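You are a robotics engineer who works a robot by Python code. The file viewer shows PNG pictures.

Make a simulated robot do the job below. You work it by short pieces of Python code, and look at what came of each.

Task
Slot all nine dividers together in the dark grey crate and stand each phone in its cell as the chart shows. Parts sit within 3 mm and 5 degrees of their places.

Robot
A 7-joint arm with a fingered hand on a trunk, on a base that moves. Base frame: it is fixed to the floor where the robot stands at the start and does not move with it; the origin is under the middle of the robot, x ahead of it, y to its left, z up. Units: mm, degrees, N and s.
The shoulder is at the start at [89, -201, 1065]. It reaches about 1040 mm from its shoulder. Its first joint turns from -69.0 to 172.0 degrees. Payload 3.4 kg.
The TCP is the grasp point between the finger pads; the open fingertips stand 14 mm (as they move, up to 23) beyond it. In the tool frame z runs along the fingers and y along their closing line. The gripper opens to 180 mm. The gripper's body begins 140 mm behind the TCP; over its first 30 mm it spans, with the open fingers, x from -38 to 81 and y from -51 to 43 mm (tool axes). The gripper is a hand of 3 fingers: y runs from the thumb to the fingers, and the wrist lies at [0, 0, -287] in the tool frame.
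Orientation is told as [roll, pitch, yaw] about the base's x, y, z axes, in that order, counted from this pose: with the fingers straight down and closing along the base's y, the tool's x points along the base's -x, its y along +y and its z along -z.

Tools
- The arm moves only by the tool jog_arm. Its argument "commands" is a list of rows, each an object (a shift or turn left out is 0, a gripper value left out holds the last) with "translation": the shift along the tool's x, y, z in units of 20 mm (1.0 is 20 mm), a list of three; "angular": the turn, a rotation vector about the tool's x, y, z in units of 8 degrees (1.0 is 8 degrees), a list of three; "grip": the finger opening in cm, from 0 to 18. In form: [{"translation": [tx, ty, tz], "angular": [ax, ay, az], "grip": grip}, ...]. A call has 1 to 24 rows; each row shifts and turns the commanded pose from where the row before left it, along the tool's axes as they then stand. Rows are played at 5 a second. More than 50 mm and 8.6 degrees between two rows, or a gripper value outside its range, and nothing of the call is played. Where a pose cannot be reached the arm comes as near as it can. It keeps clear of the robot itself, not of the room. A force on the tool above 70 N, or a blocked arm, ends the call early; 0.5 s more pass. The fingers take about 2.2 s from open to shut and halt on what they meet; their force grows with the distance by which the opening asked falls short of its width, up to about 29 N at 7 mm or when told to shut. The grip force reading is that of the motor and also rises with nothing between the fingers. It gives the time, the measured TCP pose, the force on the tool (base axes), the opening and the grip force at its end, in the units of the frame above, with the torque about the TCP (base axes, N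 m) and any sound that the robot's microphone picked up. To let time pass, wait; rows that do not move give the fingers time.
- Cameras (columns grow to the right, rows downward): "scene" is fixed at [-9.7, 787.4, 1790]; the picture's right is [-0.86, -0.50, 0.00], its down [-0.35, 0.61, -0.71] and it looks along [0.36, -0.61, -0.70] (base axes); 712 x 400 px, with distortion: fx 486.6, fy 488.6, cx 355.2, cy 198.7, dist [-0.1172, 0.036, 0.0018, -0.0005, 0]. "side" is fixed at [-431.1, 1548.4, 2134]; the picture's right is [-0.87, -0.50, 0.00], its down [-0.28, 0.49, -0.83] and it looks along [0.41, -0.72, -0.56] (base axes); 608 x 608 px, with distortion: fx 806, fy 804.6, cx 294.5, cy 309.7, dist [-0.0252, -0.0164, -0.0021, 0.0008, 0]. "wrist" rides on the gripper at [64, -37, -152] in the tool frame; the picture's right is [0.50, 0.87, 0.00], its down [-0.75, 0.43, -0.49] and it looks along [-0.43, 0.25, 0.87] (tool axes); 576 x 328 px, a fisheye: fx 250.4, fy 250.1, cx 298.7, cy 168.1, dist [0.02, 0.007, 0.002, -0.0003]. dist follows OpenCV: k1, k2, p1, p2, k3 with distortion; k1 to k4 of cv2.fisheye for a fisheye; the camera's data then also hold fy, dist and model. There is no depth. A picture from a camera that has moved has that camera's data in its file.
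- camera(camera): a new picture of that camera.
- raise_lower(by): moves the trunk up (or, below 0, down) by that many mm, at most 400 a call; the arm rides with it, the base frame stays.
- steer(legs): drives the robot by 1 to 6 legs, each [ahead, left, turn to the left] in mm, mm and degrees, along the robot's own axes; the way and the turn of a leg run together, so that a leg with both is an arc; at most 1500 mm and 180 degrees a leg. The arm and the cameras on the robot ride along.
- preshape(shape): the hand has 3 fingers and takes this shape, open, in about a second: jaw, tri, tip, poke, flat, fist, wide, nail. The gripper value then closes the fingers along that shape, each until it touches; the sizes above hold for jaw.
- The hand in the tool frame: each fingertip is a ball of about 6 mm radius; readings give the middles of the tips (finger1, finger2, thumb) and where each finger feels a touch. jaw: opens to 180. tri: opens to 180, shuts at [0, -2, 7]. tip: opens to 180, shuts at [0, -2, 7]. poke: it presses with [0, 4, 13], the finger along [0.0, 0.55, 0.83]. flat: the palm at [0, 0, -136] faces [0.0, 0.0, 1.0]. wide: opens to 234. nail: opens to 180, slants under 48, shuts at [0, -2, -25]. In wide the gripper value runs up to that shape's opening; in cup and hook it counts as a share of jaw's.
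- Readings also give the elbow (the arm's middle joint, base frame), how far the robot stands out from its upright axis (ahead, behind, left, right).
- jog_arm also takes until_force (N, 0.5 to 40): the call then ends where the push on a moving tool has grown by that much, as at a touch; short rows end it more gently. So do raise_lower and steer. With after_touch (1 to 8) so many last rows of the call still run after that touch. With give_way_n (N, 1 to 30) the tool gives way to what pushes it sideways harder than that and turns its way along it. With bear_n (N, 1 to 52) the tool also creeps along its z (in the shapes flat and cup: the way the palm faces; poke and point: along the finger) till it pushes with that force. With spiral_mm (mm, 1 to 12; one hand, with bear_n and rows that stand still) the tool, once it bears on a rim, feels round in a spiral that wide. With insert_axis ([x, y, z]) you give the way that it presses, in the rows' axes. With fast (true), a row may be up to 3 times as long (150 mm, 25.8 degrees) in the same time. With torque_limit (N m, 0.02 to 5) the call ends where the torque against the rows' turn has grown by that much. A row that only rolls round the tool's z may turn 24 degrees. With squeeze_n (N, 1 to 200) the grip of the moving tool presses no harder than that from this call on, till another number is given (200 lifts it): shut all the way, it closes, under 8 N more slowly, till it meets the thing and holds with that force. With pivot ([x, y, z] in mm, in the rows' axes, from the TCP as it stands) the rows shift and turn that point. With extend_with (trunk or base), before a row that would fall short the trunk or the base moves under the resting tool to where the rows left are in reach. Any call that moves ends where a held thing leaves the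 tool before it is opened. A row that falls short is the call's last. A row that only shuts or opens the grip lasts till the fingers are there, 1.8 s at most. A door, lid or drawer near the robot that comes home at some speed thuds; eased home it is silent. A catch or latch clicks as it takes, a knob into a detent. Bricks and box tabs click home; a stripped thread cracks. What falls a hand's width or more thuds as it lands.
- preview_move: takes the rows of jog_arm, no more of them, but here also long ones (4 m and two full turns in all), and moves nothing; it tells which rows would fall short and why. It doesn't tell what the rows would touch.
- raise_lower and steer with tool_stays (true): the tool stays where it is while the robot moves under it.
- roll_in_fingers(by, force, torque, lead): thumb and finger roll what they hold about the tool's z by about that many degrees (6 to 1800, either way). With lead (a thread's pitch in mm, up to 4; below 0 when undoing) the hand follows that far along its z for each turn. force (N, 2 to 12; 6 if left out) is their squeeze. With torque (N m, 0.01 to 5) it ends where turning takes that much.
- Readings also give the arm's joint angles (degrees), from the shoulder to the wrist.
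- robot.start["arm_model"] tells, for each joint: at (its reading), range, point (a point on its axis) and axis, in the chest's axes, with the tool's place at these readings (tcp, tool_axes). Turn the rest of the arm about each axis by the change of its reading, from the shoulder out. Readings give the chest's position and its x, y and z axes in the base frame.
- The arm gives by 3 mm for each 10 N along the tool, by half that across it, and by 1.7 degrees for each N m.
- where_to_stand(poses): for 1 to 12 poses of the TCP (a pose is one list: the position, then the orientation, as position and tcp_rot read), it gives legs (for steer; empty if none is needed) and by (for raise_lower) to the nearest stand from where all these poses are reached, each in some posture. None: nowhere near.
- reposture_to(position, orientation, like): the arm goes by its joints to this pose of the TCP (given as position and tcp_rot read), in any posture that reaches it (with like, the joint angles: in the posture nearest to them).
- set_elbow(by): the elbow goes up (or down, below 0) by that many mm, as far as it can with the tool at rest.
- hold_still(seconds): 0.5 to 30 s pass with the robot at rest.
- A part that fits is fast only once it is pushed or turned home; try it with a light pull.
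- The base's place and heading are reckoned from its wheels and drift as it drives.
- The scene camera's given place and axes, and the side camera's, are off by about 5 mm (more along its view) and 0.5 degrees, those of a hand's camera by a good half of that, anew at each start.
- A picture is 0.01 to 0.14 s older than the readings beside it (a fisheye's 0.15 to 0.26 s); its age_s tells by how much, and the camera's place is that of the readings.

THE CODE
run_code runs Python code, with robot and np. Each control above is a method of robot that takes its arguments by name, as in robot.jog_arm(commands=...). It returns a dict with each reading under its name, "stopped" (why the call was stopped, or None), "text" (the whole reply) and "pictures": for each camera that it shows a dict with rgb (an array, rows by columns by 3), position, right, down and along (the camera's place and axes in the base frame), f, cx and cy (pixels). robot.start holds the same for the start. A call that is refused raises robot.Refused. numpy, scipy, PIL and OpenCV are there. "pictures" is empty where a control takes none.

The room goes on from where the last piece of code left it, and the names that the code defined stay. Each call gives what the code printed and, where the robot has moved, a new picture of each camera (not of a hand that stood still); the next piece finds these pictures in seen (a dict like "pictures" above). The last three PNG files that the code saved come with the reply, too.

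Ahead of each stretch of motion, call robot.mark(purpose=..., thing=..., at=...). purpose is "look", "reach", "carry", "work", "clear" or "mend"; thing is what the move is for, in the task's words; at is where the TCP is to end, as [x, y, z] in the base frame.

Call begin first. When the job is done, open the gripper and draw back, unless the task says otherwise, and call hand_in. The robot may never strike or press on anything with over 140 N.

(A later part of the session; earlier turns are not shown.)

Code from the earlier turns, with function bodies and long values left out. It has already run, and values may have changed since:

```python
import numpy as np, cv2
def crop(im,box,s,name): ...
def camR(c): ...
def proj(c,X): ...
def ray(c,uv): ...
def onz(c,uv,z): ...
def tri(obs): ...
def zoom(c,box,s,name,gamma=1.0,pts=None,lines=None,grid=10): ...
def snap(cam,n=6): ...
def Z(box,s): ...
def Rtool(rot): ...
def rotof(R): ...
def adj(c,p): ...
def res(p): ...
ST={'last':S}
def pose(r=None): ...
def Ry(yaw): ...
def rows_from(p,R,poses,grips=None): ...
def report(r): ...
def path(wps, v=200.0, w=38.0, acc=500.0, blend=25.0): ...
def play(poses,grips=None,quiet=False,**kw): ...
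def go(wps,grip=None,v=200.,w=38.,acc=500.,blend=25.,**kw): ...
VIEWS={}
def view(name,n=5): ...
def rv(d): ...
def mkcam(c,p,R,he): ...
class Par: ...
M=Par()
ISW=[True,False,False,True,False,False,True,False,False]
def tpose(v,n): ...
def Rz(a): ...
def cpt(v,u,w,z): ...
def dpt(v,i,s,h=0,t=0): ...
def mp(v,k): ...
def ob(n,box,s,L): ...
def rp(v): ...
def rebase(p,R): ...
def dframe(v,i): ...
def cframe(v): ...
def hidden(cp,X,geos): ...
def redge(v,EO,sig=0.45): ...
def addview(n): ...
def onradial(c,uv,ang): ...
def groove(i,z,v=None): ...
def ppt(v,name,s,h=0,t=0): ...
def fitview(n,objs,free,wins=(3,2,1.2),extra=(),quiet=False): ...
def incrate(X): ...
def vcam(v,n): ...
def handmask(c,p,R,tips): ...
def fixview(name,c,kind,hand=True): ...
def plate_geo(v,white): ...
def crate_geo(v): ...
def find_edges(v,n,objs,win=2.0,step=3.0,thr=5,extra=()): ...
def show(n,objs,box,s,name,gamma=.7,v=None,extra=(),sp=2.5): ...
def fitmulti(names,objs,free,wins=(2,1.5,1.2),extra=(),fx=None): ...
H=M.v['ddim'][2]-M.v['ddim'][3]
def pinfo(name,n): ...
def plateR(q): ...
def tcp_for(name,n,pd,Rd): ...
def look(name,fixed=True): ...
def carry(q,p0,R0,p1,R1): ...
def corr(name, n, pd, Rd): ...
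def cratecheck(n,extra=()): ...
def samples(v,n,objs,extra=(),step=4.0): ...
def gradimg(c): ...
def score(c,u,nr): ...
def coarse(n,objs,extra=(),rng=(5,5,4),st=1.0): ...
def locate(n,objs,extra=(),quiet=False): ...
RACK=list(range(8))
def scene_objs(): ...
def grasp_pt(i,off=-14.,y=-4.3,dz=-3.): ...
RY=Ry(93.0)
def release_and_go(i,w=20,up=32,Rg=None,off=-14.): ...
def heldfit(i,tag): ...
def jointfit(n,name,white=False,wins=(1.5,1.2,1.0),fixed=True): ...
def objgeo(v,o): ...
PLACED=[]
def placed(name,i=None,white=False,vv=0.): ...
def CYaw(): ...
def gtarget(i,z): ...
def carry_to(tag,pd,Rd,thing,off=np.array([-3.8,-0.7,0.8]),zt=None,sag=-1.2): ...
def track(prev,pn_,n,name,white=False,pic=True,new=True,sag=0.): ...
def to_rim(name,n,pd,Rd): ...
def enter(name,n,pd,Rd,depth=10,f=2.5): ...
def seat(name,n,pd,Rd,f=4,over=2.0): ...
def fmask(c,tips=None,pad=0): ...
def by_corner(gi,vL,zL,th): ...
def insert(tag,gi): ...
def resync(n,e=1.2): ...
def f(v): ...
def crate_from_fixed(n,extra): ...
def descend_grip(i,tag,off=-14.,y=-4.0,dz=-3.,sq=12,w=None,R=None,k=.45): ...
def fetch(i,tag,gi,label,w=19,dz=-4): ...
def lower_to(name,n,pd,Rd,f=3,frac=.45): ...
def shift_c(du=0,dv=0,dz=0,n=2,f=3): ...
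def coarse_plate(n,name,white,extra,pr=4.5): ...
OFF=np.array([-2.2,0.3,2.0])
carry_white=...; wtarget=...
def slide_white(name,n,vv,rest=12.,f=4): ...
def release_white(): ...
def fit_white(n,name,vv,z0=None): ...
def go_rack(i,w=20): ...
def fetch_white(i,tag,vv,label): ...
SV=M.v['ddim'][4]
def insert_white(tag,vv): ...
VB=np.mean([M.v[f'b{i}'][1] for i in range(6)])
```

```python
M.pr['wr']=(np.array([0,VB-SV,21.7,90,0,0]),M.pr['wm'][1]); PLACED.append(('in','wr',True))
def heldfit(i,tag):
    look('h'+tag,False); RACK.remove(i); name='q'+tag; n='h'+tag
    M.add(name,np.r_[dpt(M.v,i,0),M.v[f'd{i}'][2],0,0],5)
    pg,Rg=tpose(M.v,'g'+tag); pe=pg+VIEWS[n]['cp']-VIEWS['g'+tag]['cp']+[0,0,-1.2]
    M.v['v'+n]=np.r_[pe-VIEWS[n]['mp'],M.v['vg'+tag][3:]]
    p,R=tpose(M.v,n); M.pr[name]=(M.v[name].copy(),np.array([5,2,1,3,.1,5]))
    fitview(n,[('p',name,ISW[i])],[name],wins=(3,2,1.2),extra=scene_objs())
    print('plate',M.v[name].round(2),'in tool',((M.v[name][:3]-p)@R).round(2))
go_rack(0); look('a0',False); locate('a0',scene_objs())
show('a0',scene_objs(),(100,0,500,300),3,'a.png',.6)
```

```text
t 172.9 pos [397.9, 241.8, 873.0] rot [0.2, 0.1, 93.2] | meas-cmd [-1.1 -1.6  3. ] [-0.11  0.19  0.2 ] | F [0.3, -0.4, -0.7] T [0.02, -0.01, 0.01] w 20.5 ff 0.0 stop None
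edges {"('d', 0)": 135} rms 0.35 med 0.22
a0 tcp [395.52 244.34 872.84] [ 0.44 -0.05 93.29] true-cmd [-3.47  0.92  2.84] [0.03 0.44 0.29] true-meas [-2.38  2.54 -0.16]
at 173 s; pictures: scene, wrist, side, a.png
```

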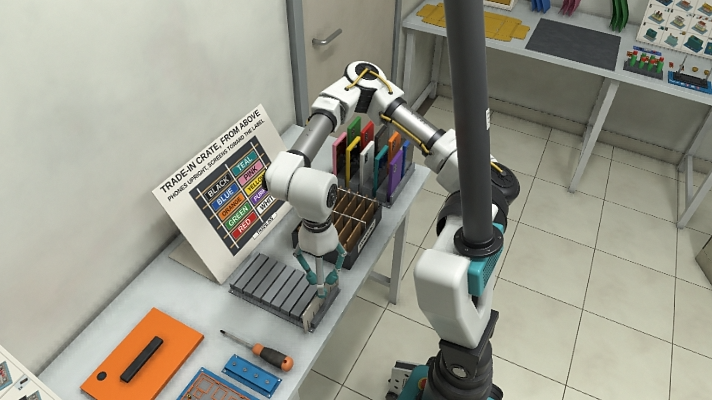

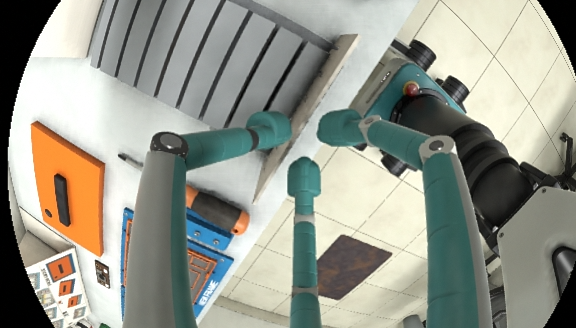

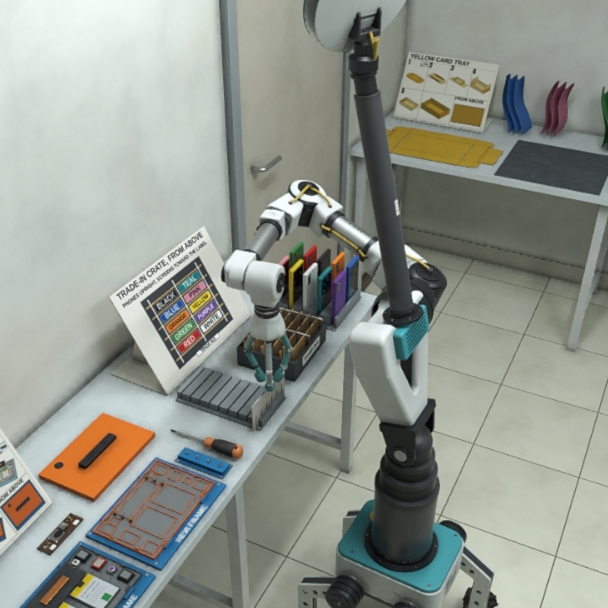

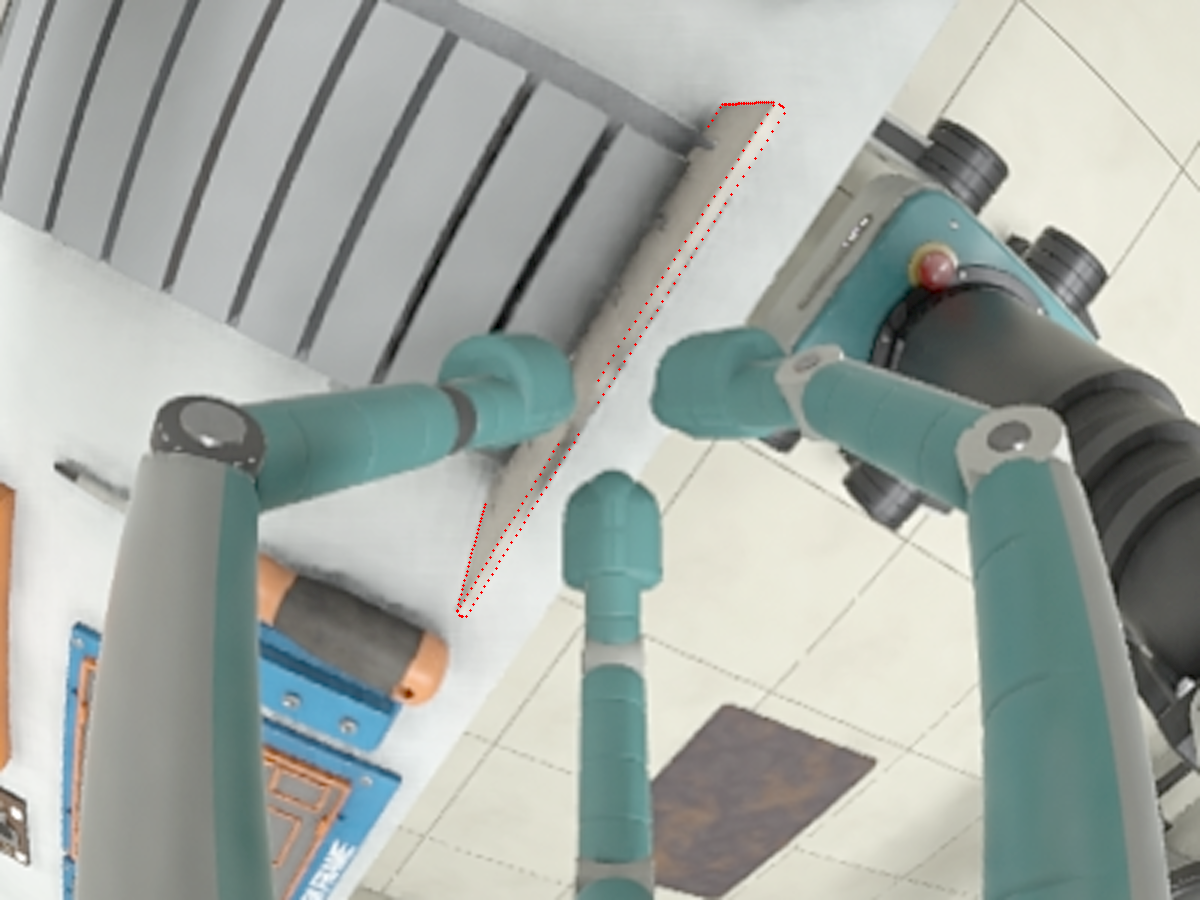

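```python
r=descend_grip(0,'0',off=-1.0,dz=-2.0,sq=14,k=.9)
if not r['stopped']:
    heldfit(0,'0')
    r=carry_white('0',VB+SV,'white divider 3',off=np.array([-1.2,-4.7,3.5]))
    track('h0','q0','c0a','q0a',white=True)
```

```text
t 174.8 pos [399.3, 240.9, 845.6] rot [0.2, 0.1, 93.2] | meas-cmd [-1.  -0.9  2.4] [-0.11  0.19  0.2 ] | F [-0.1, -0.3, 0.2] T [0.01, 0.0, 0.04] w 20.5 ff 0.1 stop None
edges {"('d', 0)": 129} rms 0.21 med 0.18
g0 tcp [397.93 242.89 844.73] [ 0.35 -0.01 93.36] true-cmd [-2.33  1.09  1.53] [-0.    0.35  0.36] true-meas [-1.37  1.99 -0.87]
shift [-0.3  0.   0. ]
t 176.6 pos [399.4, 240.7, 845.4] rot [0.2, 0.1, 93.2] | meas-cmd [-0.9 -1.1  2.2] [-0.11  0.19  0.2 ] | F [0.1, 0.1, -0.5] T [-0.02, 0.02, -0.04] w 3.8 ff 14.0 stop None
[[4.1, 2.6, 6.4], [-4.3, 2.3, 5.9], [0.7, -6.7, 5.6]] [[1.6, 1.2, 6.2], [-2.0, 1.4, 5.4], [0.5, -4.0, 5.3]]
edges {"('p', 'q0', True)": 116} rms 0.23 med 0.18
plate [401.74 244.65 846.88   2.93  -0.02   0.74] in tool [-1.53 -3.88 -3.37]
t 181.4 pos [492.9, 95.2, 937.6] rot [-0.1, -0.4, -175.5] | meas-cmd [-1.9 -1.   2. ] [-0.13  0.39 -0.37] | F [0.1, 0.3, -0.1] T [-0.02, -0.04, -0.01] w 4.0 ff 14.2 stop None
[[3.8, 1.9, 5.6], [-4.9, 3.1, 6.2], [-0.1, -7.8, 7.2]] [[1.8, -0.1, 5.9], [-2.9, 0.1, 6.0], [-0.2, -4.1, 7.0]]
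crate (fixed cams) [498.65   9.65   4.63]
coarse plate [ 0.7 -0.   0.   0.7]
{('c0a', 'q0a'): (158, 0.11), ('scc0a', 'q0a'): (83, 0.23), ('sdc0a', 'q0a'): (85, 0.33)}
{'c': (270, 0.23), 'b0': (83, 0.1), 'b1': (85, 0.12), 'b2': (64, 0.08), 'b3': (35, 0.13), 'b4': (106, 0.07), 'b5': (169, 0.09), 'wm': (108, 0.12), 'wr': (79, 0.09), 'q0a': (158, 0.11)}
c0a tcp [494.24  92.59 938.19] [  -0.09   -0.46 -175.32] true-cmd [-0.52 -3.64  2.56] [-0.15  0.45 -0.19] crate [498.54   9.98   4.64]
plate [492.16  97.11 941.05  94.32  -0.29   0.66] in tool [-1.72 -4.68 -2.84]
bottom corner [83.83 85.97 34.69] top [ 83.42  86.89 114.59]
bottom corner [-81.62  86.91  33.84] top [-82.03  87.83 113.74]
at 181 s; pictures: scene, wrist, side, a.png
```

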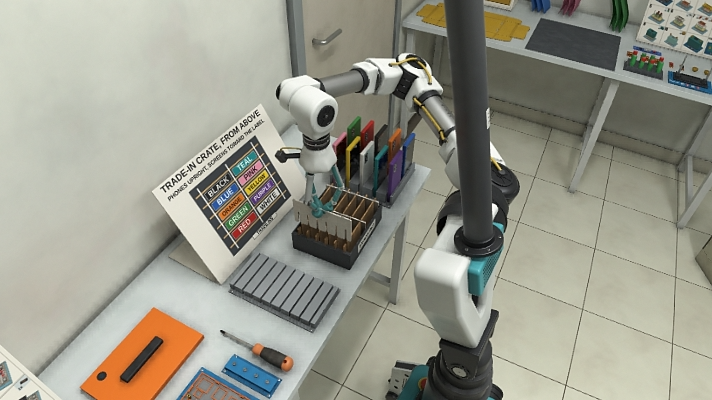

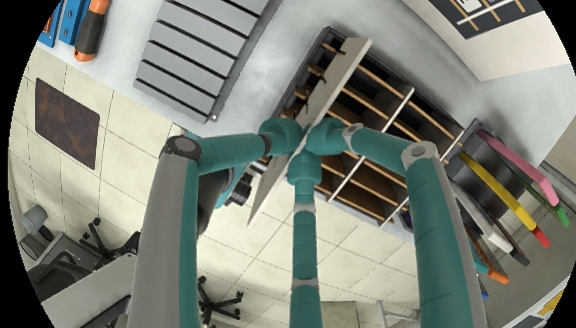

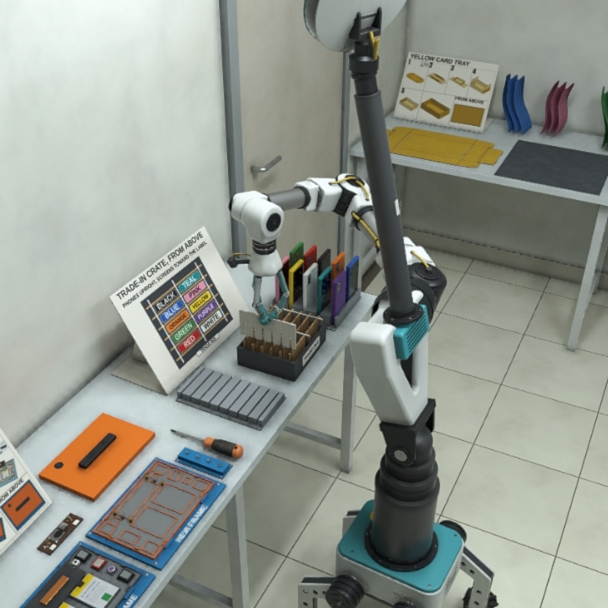

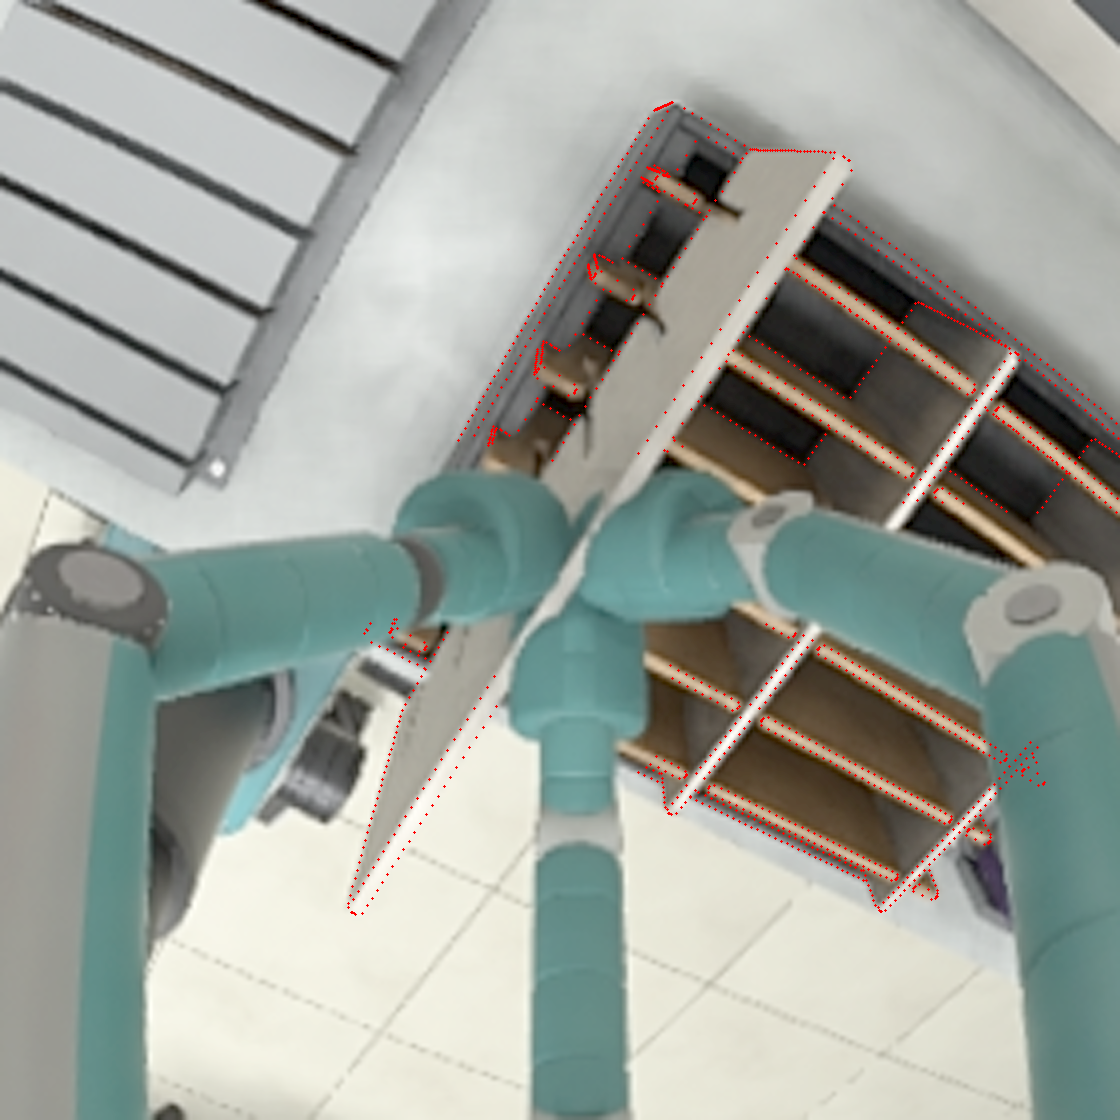

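```python
import inspect
print(ST, pose())
```

```text
{'last': {'stopped': None, 'text': "time_s: 181.4\nposition: [492.9, 95.2, 937.6]\ntcp_rot: [-0.1, -0.4, -175.5]\ncontact_force: [0.1, 0.3, -0.1]\nwrist_torque: [-0.02, -0.04, -0.01]\nwidth: 4.0\nfinger_force: 14.2\nshape: jaw\nfingertips: [[3.8, 1.9, 5.6], [-4.9, 3.1, 6.2], [-0.1, -7.8, 7.2]]\ntouch: [[1.8, -0.1, 5.9], [-2.9, 0.1, 6.0], [-0.2, -4.1, 7.0]]\njoint angles: [117.5, 38.8, -82.5, 111.5, -73.2, 101.1, -19.3]\nelbow: [435.9, -246.1, 1151.1]\njoints allow a turn about the tool's z of: [200.0, -150.0]\ntrunk travel left (down, up): [-177.0, 366.0]\nrobot x, y, heading: [37.8, 171.0, -0.0]\nstands out: [567.0, 277.0, 267.0, 493.0]\nchest position: [110.1, 167.8, 1071.4]\nchest axes: [[0.9731, 0.0041, -0.2303], [-0.0034, 1.0, 0.0036], [0.2303, -0.0027, 0.9731]]", 'time_s': 181.4, 'position': [492.9, 95.2, 937.6], 'tcp_rot': [-0.1, -0.4, -175.5], 'contact_force': [0.1, 0.3, -0.1], 'wrist_torque': [-0.02, -0.04, -0.01], 'width': 4.0, 'finger_force': 14.2, 'shape': 'jaw', 'fingertips': [[3.8, 1.9, 5.6], [-4.9, 3.1, 6.2], [-0.1, -7.8, 7.2]], 'touch': [[1.8, -0.1, 5.9], [-2.9, 0.1, 6.0], [-0.2, -4.1, 7.0]], 'joint angles': [117.5, 38.8, -82.5, 111.5, -73.2, 101.1, -19.3], 'elbow': [435.9, -246.1, 1151.1], "joints allow a turn about the tool's z of": [200.0, -150.0], 'trunk travel left (down, up)': [-177.0, 366.0], 'robot x, y, heading': [37.8, 171.0, -0.0], 'stands out': [567.0, 277.0, 267.0, 493.0], 'chest position': [110.1, 167.8, 1071.4], 'chest axes': [[0.9731, 0.0041, -0.2303], [-0.0034, 1.0, 0.0036], [0.2303, -0.0027, 0.9731]], 'pictures': {}}, 'p': array([494.75944175,  96.23802072, 935.62765734]), 'R': array([[ 0.99638951,  0.08489906, -0.00029192],
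       [ 0.08489957, -0.99638344,  0.00347842],
       [ 0.00000445, -0.00349065, -0.99999391]]), 'g': 0} (array([492.9,  95.2, 937.6]), array([[ 0.99689304,  0.07844683, -0.00709667],
       [ 0.07845718, -0.99691677,  0.00119221],
       [-0.00698126, -0.00174529, -0.99997411]]))
at 181 s; pictures: none, as the robot has not moved
```

```python
ok=insert_white('0',VB+SV); print(ok, ST['last']['stopped'], ST['last']['position'], ST['last']['contact_force'])
```

```text
t 183.7 pos [492.4, 92.1, 905.9] rot [-0.7, -0.5, -174.8] | meas-cmd [-1.8 -2.3  1.9] [-0.18  0.2   0.  ] | F [-0.3, -0.7, -0.6] T [-0.03, 0.02, -0.01] w 3.7 ff 14.4 stop None
crate (fixed cams) [498.59   9.54   4.67]
coarse plate [ 0.7 -0.4  0.  -0. ]
{('c0b', 'q0b'): (149, 0.11), ('scc0b', 'q0b'): (65, 0.27), ('sdc0b', 'q0b'): (69, 0.3)}
{'c': (306, 0.19), 'b0': (114, 0.11), 'b1': (94, 0.1), 'b2': (77, 0.09), 'b3': (34, 0.11), 'b4': (101, 0.07), 'b5': (193, 0.07), 'wm': (110, 0.11), 'wr': (84, 0.09), 'q0b': (149, 0.11)}
c0b tcp [493.27  89.81 906.25] [  -0.75   -0.72 -174.77] true-cmd [-0.95 -4.6   2.24] [-0.15  0.42  0.03] crate [498.39   9.86   4.59]
plate [490.97  94.73 909.23  94.66  -0.22  -0.13] in tool [-1.88 -5.14 -2.89]
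bottom corner [82.43 85.47  2.76] top [82.12 85.29 82.66]
bottom corner [-83.03  85.26   2.12] top [-83.33  85.09  82.03]
bottom centre [-0.3  85.37  2.44]
t 186.7 pos [493.7, 92.3, 859.2] rot [-0.6, -0.5, -174.8] | meas-cmd [-1.1 -2.5  3.8] [-0.28  0.19  0.  ] | F [0.5, -0.4, 0.0] T [0.0, 0.0, 0.01] w 3.9 ff 14.1 stop None
crate (fixed cams) [498.58   9.63   4.59]
coarse plate [ 0.7  0.4 -1.5 -1.4]
{('c0c', 'q0c'): (100, 0.1), ('scc0c', 'q0c'): (39, 0.38), ('sdc0c', 'q0c'): (40, 0.39)}
{'c': (248, 0.19), 'b0': (144, 0.12), 'b1': (141, 0.12), 'b2': (90, 0.07), 'b3': (57, 0.1), 'b4': (101, 0.1), 'b5': (225, 0.05), 'wm': (102, 0.13), 'wr': (86, 0.07), 'q0c': (113, 0.11)}
c0c tcp [493.61  89.47 857.94] [  -0.8    -0.6  -174.83] true-cmd [-1.17 -5.35  2.56] [-0.09  0.3  -0.03] crate [498.41   9.92   4.57]
plate [490.91  94.9  861.67  95.02  -1.74  -0.9 ] in tool [-2.24 -5.7  -3.63]
bottom corner [ 84.39  87.21 -42.56] top [81.98 85.94 37.3 ]
bottom corner [-80.98  85.95 -47.57] top [-83.39  84.67  32.29]
True None [493.7, 92.3, 859.2] [0.5, -0.4, 0.0]
at 187 s; pictures: scene, wrist, side, a.png
```

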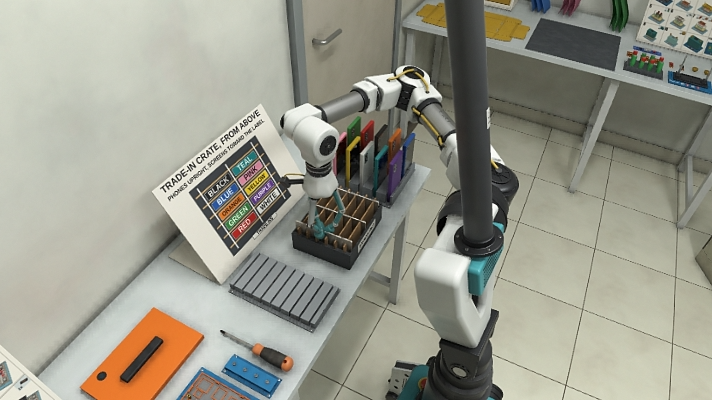

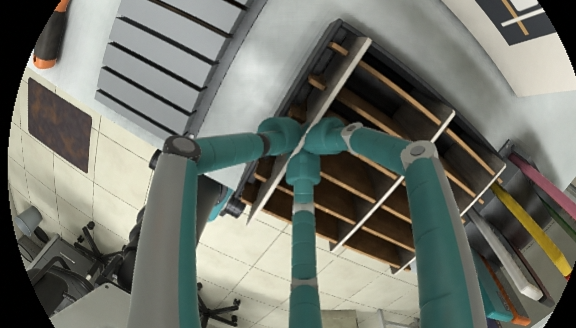

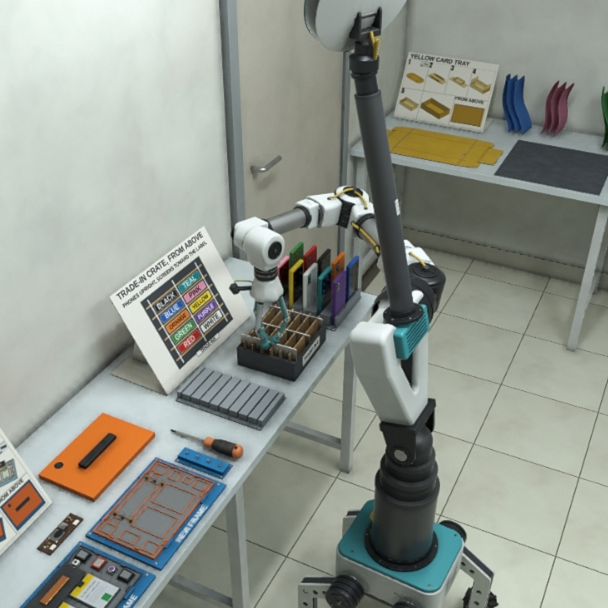

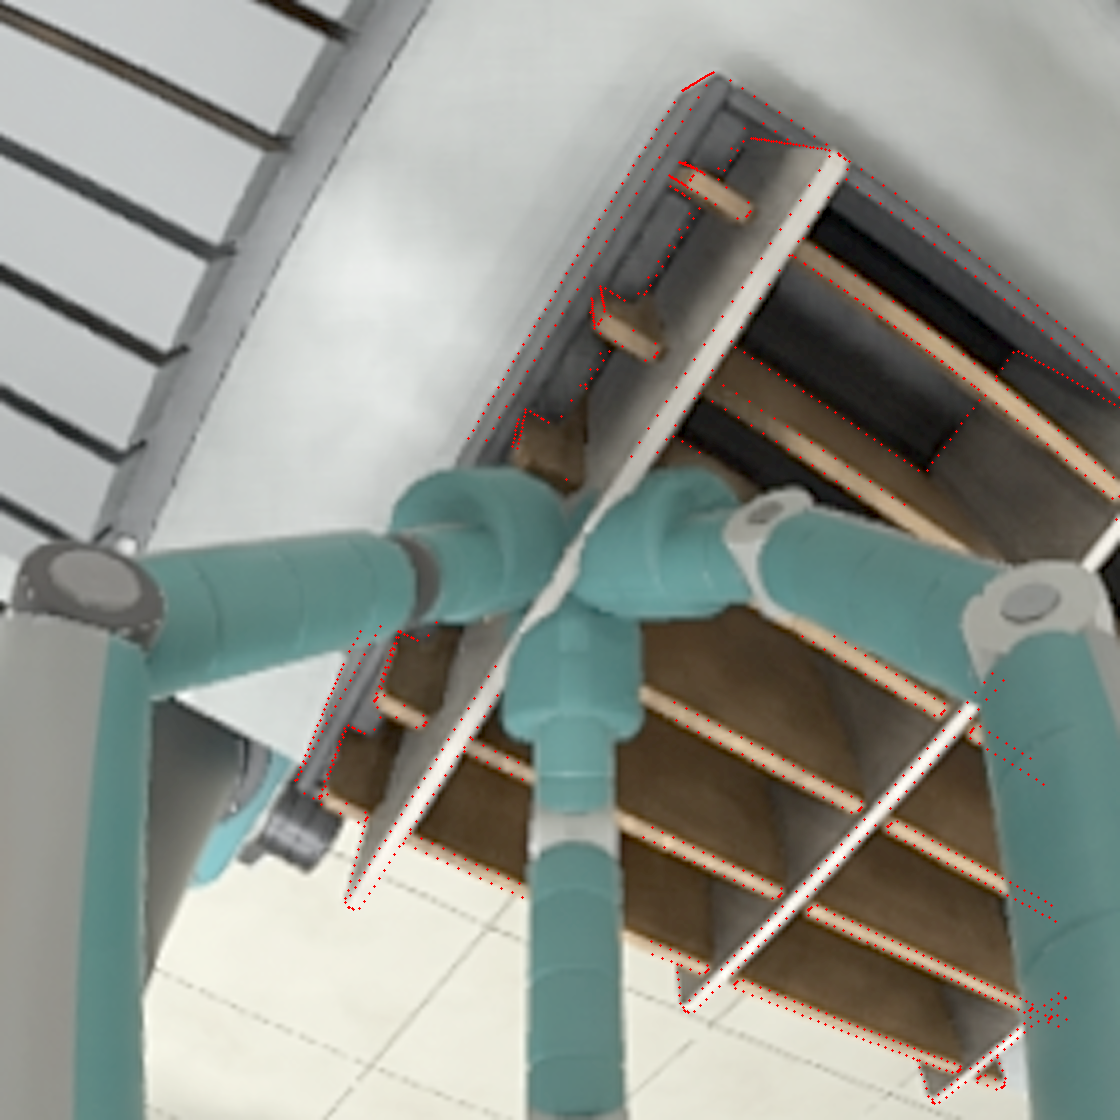

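```python
r=release_white(); fit_white('r0','wl',VB+SV)
```

```text
t 188.4 pos [493.6, 93.9, 874.7] rot [-0.6, -0.5, -174.8] | meas-cmd [-1.2 -0.9  1.3] [-0.28  0.19  0.  ] | F [0.8, -1.0, -0.2] T [-0.01, 0.01, 0.04] w 10.6 ff 0.0 stop None
crate (fixed cams) [498.6    9.63   4.59]
{('r0', 'wl'): (120, 0.1), ('scr0', 'wl'): (38, 0.26)}
wl [ 0.09 85.16 20.08 90.02  0.46 -1.06] [0.24 0.09 0.47 0.08 0.33 0.11]
at 188 s; pictures: scene, wrist, side, a.png, b.png
```

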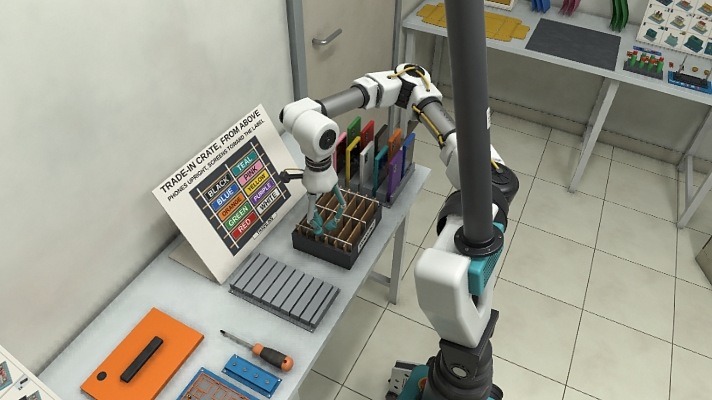

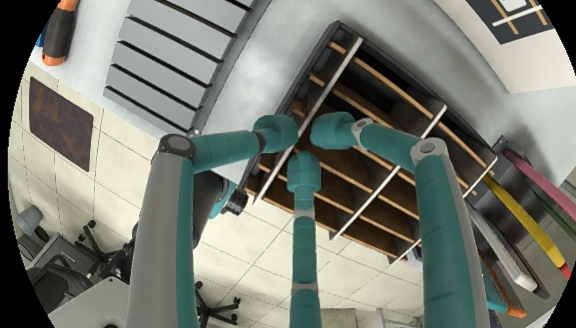

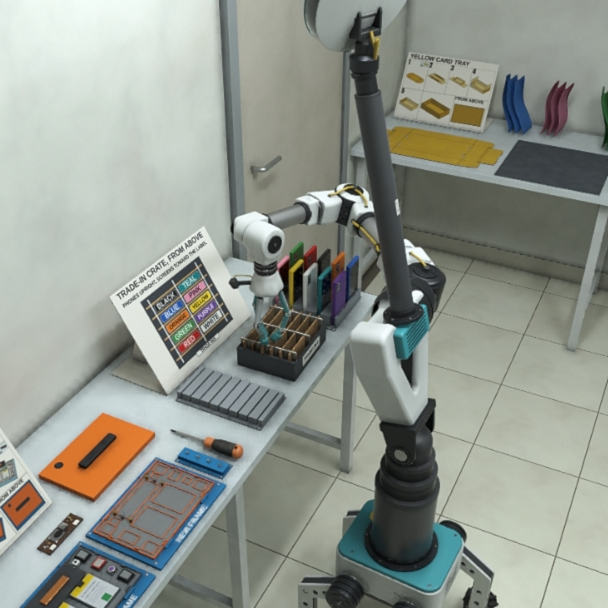

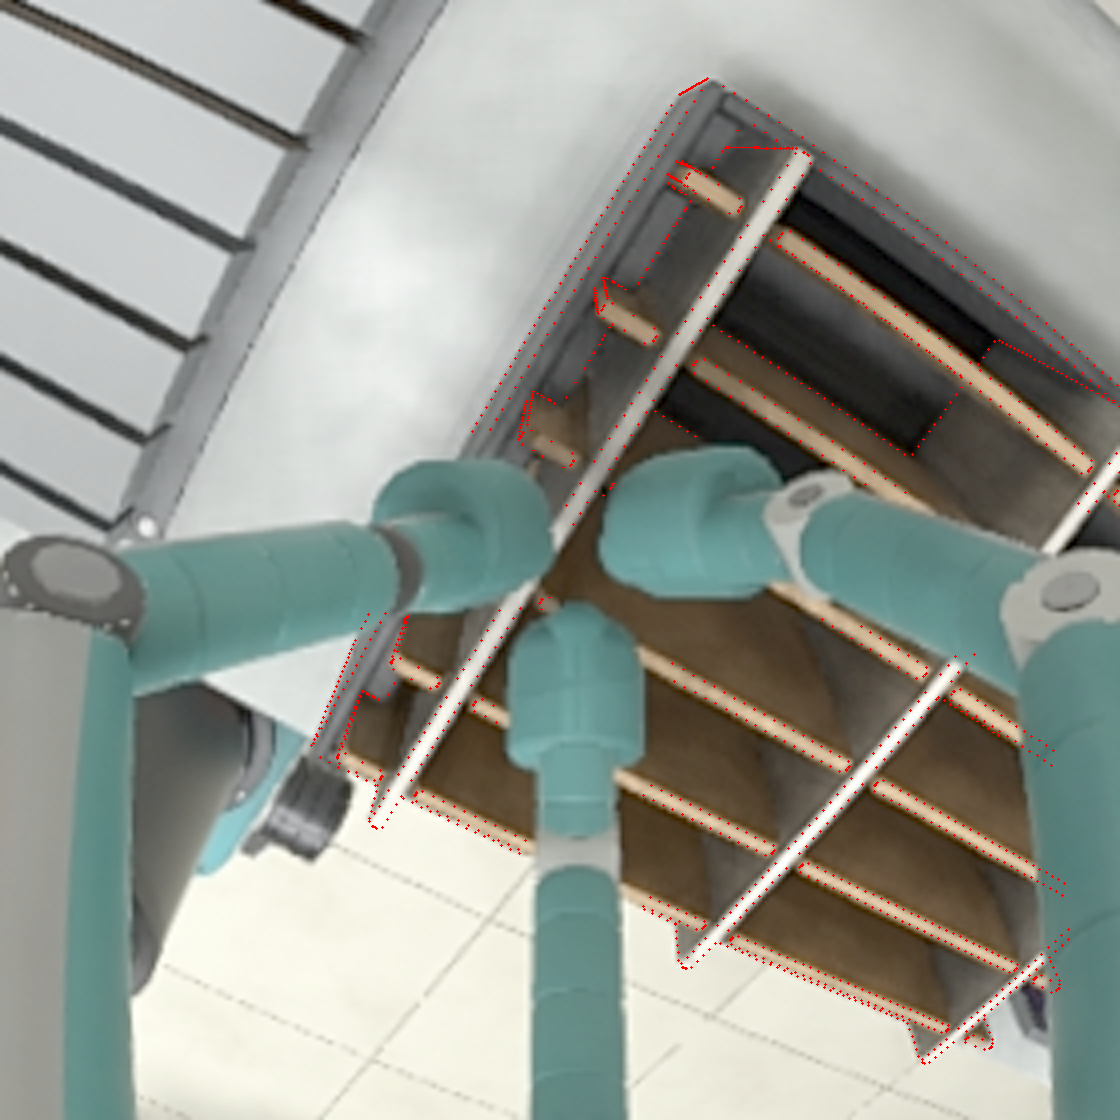

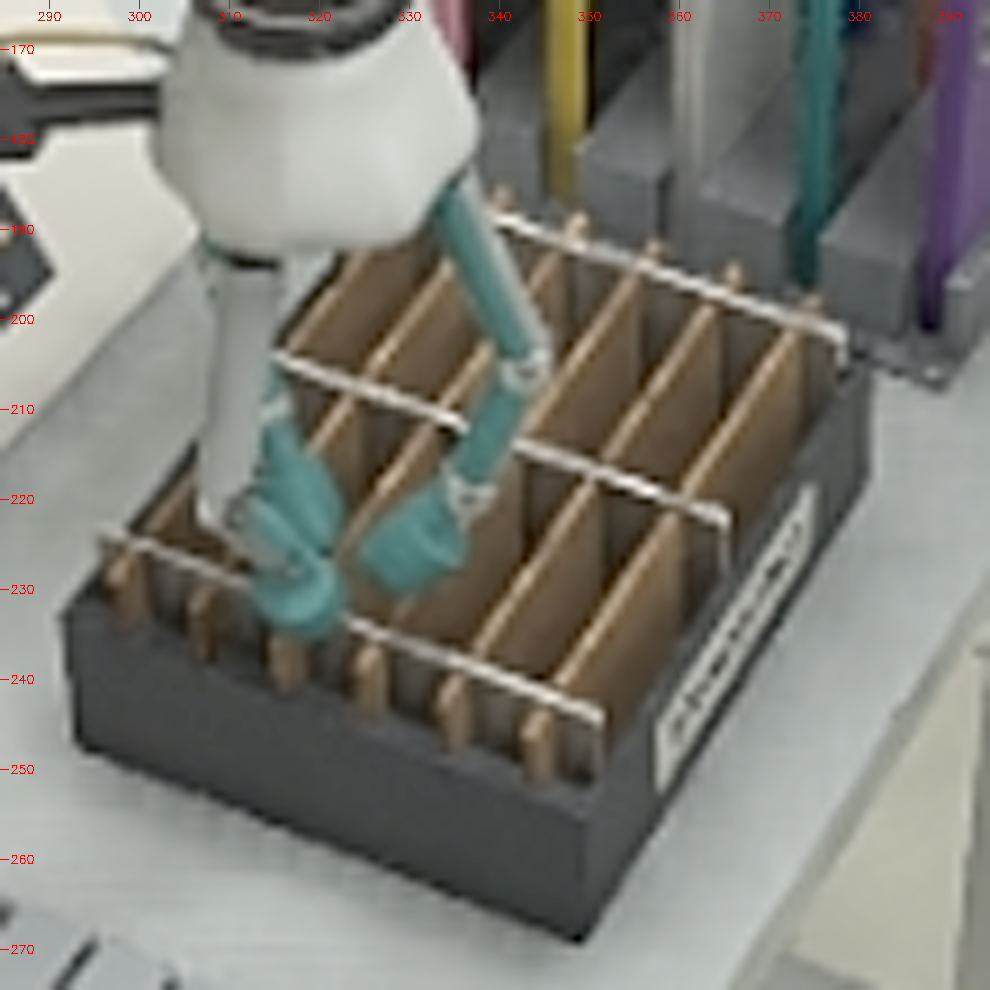

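```python
M.pr['wl']=(np.array([0,VB+SV,21.7,90,0,0]),M.pr['wm'][1]); PLACED.append(('in','wl',True))
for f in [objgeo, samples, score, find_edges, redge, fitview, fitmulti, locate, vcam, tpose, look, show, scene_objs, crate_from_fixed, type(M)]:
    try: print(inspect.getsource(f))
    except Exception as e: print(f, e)
```

```text
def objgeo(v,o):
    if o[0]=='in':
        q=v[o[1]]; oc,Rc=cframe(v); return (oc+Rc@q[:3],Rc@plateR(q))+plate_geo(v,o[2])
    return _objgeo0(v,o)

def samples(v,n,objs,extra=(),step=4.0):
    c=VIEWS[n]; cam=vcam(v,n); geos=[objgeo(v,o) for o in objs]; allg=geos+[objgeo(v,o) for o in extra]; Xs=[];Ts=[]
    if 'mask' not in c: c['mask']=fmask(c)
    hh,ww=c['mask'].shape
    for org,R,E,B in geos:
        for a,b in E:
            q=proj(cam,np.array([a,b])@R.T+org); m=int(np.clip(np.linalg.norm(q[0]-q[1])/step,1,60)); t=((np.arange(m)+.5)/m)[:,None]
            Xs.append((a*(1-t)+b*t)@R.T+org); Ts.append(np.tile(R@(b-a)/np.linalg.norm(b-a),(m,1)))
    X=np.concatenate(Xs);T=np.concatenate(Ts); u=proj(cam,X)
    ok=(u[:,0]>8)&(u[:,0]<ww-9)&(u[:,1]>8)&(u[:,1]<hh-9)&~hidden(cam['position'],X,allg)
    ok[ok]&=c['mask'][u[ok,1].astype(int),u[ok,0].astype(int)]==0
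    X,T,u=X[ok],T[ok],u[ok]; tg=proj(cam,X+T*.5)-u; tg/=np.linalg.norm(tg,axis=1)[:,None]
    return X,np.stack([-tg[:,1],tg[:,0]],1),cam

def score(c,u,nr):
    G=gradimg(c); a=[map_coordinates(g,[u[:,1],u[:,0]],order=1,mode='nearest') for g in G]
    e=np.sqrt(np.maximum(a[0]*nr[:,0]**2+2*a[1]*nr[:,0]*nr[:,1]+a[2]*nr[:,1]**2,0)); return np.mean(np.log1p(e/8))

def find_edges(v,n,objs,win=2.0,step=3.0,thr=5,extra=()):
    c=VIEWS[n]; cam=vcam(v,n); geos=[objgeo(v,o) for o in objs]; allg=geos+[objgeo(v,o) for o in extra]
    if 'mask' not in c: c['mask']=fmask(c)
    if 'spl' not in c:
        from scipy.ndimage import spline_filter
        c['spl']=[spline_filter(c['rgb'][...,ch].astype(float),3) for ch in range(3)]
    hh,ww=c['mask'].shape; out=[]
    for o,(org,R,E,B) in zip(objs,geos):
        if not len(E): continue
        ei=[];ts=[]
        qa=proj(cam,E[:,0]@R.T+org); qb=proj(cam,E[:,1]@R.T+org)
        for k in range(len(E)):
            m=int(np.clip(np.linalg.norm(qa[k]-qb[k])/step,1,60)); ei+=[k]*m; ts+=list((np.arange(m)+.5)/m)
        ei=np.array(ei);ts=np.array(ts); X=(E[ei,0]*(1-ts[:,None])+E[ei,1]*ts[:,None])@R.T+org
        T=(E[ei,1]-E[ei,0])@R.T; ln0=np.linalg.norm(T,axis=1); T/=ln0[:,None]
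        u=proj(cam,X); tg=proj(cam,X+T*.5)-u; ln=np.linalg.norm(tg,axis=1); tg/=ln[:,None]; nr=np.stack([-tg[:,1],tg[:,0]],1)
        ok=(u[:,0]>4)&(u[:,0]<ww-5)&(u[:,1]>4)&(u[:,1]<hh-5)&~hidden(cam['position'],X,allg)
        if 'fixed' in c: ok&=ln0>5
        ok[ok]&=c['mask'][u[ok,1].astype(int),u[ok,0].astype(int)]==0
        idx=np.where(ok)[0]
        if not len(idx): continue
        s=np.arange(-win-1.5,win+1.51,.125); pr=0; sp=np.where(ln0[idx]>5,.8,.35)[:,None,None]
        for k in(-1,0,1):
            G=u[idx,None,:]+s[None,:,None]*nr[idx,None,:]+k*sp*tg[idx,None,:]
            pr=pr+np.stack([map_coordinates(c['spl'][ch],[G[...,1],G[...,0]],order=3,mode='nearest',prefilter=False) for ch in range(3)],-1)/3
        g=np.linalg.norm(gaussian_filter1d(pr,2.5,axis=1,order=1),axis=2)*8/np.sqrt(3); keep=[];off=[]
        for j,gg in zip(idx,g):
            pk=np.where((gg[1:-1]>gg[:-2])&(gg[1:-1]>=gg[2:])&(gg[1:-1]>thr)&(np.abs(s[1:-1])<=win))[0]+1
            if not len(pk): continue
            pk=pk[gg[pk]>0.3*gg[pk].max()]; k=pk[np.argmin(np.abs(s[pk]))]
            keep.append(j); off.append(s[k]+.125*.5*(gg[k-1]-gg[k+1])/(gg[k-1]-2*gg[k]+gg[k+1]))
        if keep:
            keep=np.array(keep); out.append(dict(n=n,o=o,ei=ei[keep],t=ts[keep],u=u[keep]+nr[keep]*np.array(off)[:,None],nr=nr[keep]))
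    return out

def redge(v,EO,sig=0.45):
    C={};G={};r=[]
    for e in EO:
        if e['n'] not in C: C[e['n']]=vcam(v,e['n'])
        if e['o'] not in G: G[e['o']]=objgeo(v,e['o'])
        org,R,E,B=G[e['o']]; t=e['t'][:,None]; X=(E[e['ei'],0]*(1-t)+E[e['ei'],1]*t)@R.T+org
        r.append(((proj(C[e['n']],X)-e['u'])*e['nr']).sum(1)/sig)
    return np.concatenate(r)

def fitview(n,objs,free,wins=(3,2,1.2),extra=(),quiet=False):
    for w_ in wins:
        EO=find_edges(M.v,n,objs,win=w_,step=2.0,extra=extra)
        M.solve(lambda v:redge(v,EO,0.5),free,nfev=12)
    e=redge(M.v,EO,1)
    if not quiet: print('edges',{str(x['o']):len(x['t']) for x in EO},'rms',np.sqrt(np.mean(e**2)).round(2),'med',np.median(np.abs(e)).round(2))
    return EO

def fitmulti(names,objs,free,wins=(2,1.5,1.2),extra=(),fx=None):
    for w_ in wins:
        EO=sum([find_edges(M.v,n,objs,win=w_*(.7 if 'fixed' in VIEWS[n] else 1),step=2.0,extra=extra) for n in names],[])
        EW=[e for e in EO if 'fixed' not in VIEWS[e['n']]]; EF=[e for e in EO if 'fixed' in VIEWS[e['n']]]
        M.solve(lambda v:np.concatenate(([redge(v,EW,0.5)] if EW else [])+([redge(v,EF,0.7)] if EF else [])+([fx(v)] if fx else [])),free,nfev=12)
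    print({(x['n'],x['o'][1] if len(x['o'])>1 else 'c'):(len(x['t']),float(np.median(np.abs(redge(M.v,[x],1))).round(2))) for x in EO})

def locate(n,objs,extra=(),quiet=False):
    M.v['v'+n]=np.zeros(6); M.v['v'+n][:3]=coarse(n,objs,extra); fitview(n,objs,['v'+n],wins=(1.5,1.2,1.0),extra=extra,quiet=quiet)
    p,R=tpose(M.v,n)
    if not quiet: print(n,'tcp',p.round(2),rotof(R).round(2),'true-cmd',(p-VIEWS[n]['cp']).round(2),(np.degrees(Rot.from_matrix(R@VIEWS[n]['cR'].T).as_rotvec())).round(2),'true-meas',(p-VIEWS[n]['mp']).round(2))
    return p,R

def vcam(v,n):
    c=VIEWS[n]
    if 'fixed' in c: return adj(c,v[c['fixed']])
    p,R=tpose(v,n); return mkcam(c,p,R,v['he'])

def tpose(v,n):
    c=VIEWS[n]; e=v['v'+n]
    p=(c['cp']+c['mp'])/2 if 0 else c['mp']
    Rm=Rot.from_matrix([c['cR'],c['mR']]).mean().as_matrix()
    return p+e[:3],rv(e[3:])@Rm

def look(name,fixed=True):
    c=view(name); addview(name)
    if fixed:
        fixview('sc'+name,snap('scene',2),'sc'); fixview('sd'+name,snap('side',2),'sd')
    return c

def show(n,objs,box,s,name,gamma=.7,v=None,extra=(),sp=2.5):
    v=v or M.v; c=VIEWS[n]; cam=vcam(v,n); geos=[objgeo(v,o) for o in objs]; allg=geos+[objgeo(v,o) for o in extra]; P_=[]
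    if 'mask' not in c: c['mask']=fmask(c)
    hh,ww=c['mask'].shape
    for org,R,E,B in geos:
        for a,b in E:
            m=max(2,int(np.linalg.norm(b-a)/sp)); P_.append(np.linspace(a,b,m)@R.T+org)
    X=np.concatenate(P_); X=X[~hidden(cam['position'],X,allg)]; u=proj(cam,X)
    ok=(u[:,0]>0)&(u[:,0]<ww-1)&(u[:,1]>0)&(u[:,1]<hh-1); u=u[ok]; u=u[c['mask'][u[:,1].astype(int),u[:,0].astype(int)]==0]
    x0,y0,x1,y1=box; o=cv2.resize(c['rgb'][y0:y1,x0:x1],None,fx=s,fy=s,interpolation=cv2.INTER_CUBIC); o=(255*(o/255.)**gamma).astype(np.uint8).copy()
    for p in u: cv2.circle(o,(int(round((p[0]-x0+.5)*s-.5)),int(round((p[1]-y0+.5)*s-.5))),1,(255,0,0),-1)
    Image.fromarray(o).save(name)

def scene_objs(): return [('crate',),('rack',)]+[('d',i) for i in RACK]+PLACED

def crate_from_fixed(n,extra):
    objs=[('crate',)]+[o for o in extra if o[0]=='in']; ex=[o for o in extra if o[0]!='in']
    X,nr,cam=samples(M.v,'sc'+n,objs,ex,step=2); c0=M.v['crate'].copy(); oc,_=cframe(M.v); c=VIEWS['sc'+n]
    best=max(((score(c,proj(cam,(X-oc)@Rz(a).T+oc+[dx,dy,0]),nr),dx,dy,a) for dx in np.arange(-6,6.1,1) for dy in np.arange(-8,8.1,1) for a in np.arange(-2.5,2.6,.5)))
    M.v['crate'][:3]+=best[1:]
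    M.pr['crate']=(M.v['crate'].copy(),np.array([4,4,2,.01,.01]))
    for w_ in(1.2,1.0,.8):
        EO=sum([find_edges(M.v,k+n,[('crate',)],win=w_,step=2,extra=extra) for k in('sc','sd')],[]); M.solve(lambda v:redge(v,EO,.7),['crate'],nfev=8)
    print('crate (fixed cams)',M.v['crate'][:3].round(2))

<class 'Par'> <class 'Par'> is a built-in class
at 188 s; pictures: none, as the robot has not moved
```

```python
for k in ['he','sc','sd','crate']: print(k,M.v[k].round(2))
for n in ['w0','w1','w2','w3','c3a','c3c','r3','c6a']: print(n,tpose(M.v,n)[0].round(1),rotof(tpose(M.v,n)[1]).round(1))
zoom(VIEWS['scr0'],(320,105,430,215),9,'a.png',0.7)
zoom(VIEWS['w0'],(0,0,576,328),2,'b.png',0.7)
zoom(VIEWS['r3'],(288,0,576,328),3,'c.png',0.7)
```

```text
he [-4.88 -1.7   0.9   0.2  -0.16  0.12]
sc [ 1.62  1.28  9.2  -0.64 -0.07  0.07]
sd [ 0.05  7.01  8.43  0.09 -0.16  0.05]
crate [498.6    9.63   4.59 826.88 765.05]
w0 [ 378.  -234.   992.3] [-0.1  0.2  0.1]
w1 [417.1 -61.1 991.7] [ 0.  -0.   0.3]
w2 [498.   44.2 955.7] [-0.  -0.2 70. ]
w3 [613.6 255.6 894.6] [ 0.2  0.  92.8]
c3a [502.5 -80.7 940.2] [  -0.1    0.1 -175.6]
c3c [502.4 -79.8 859. ] [  -0.7    0.  -174.9]
r3 [503.  -79.2 874.2] [  -0.9    0.1 -174.7]
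c6a [497.8   1.6 942.4] [  -0.    -0.2 -175.5]
at 188 s; pictures: a.png, b.png, c.png
```

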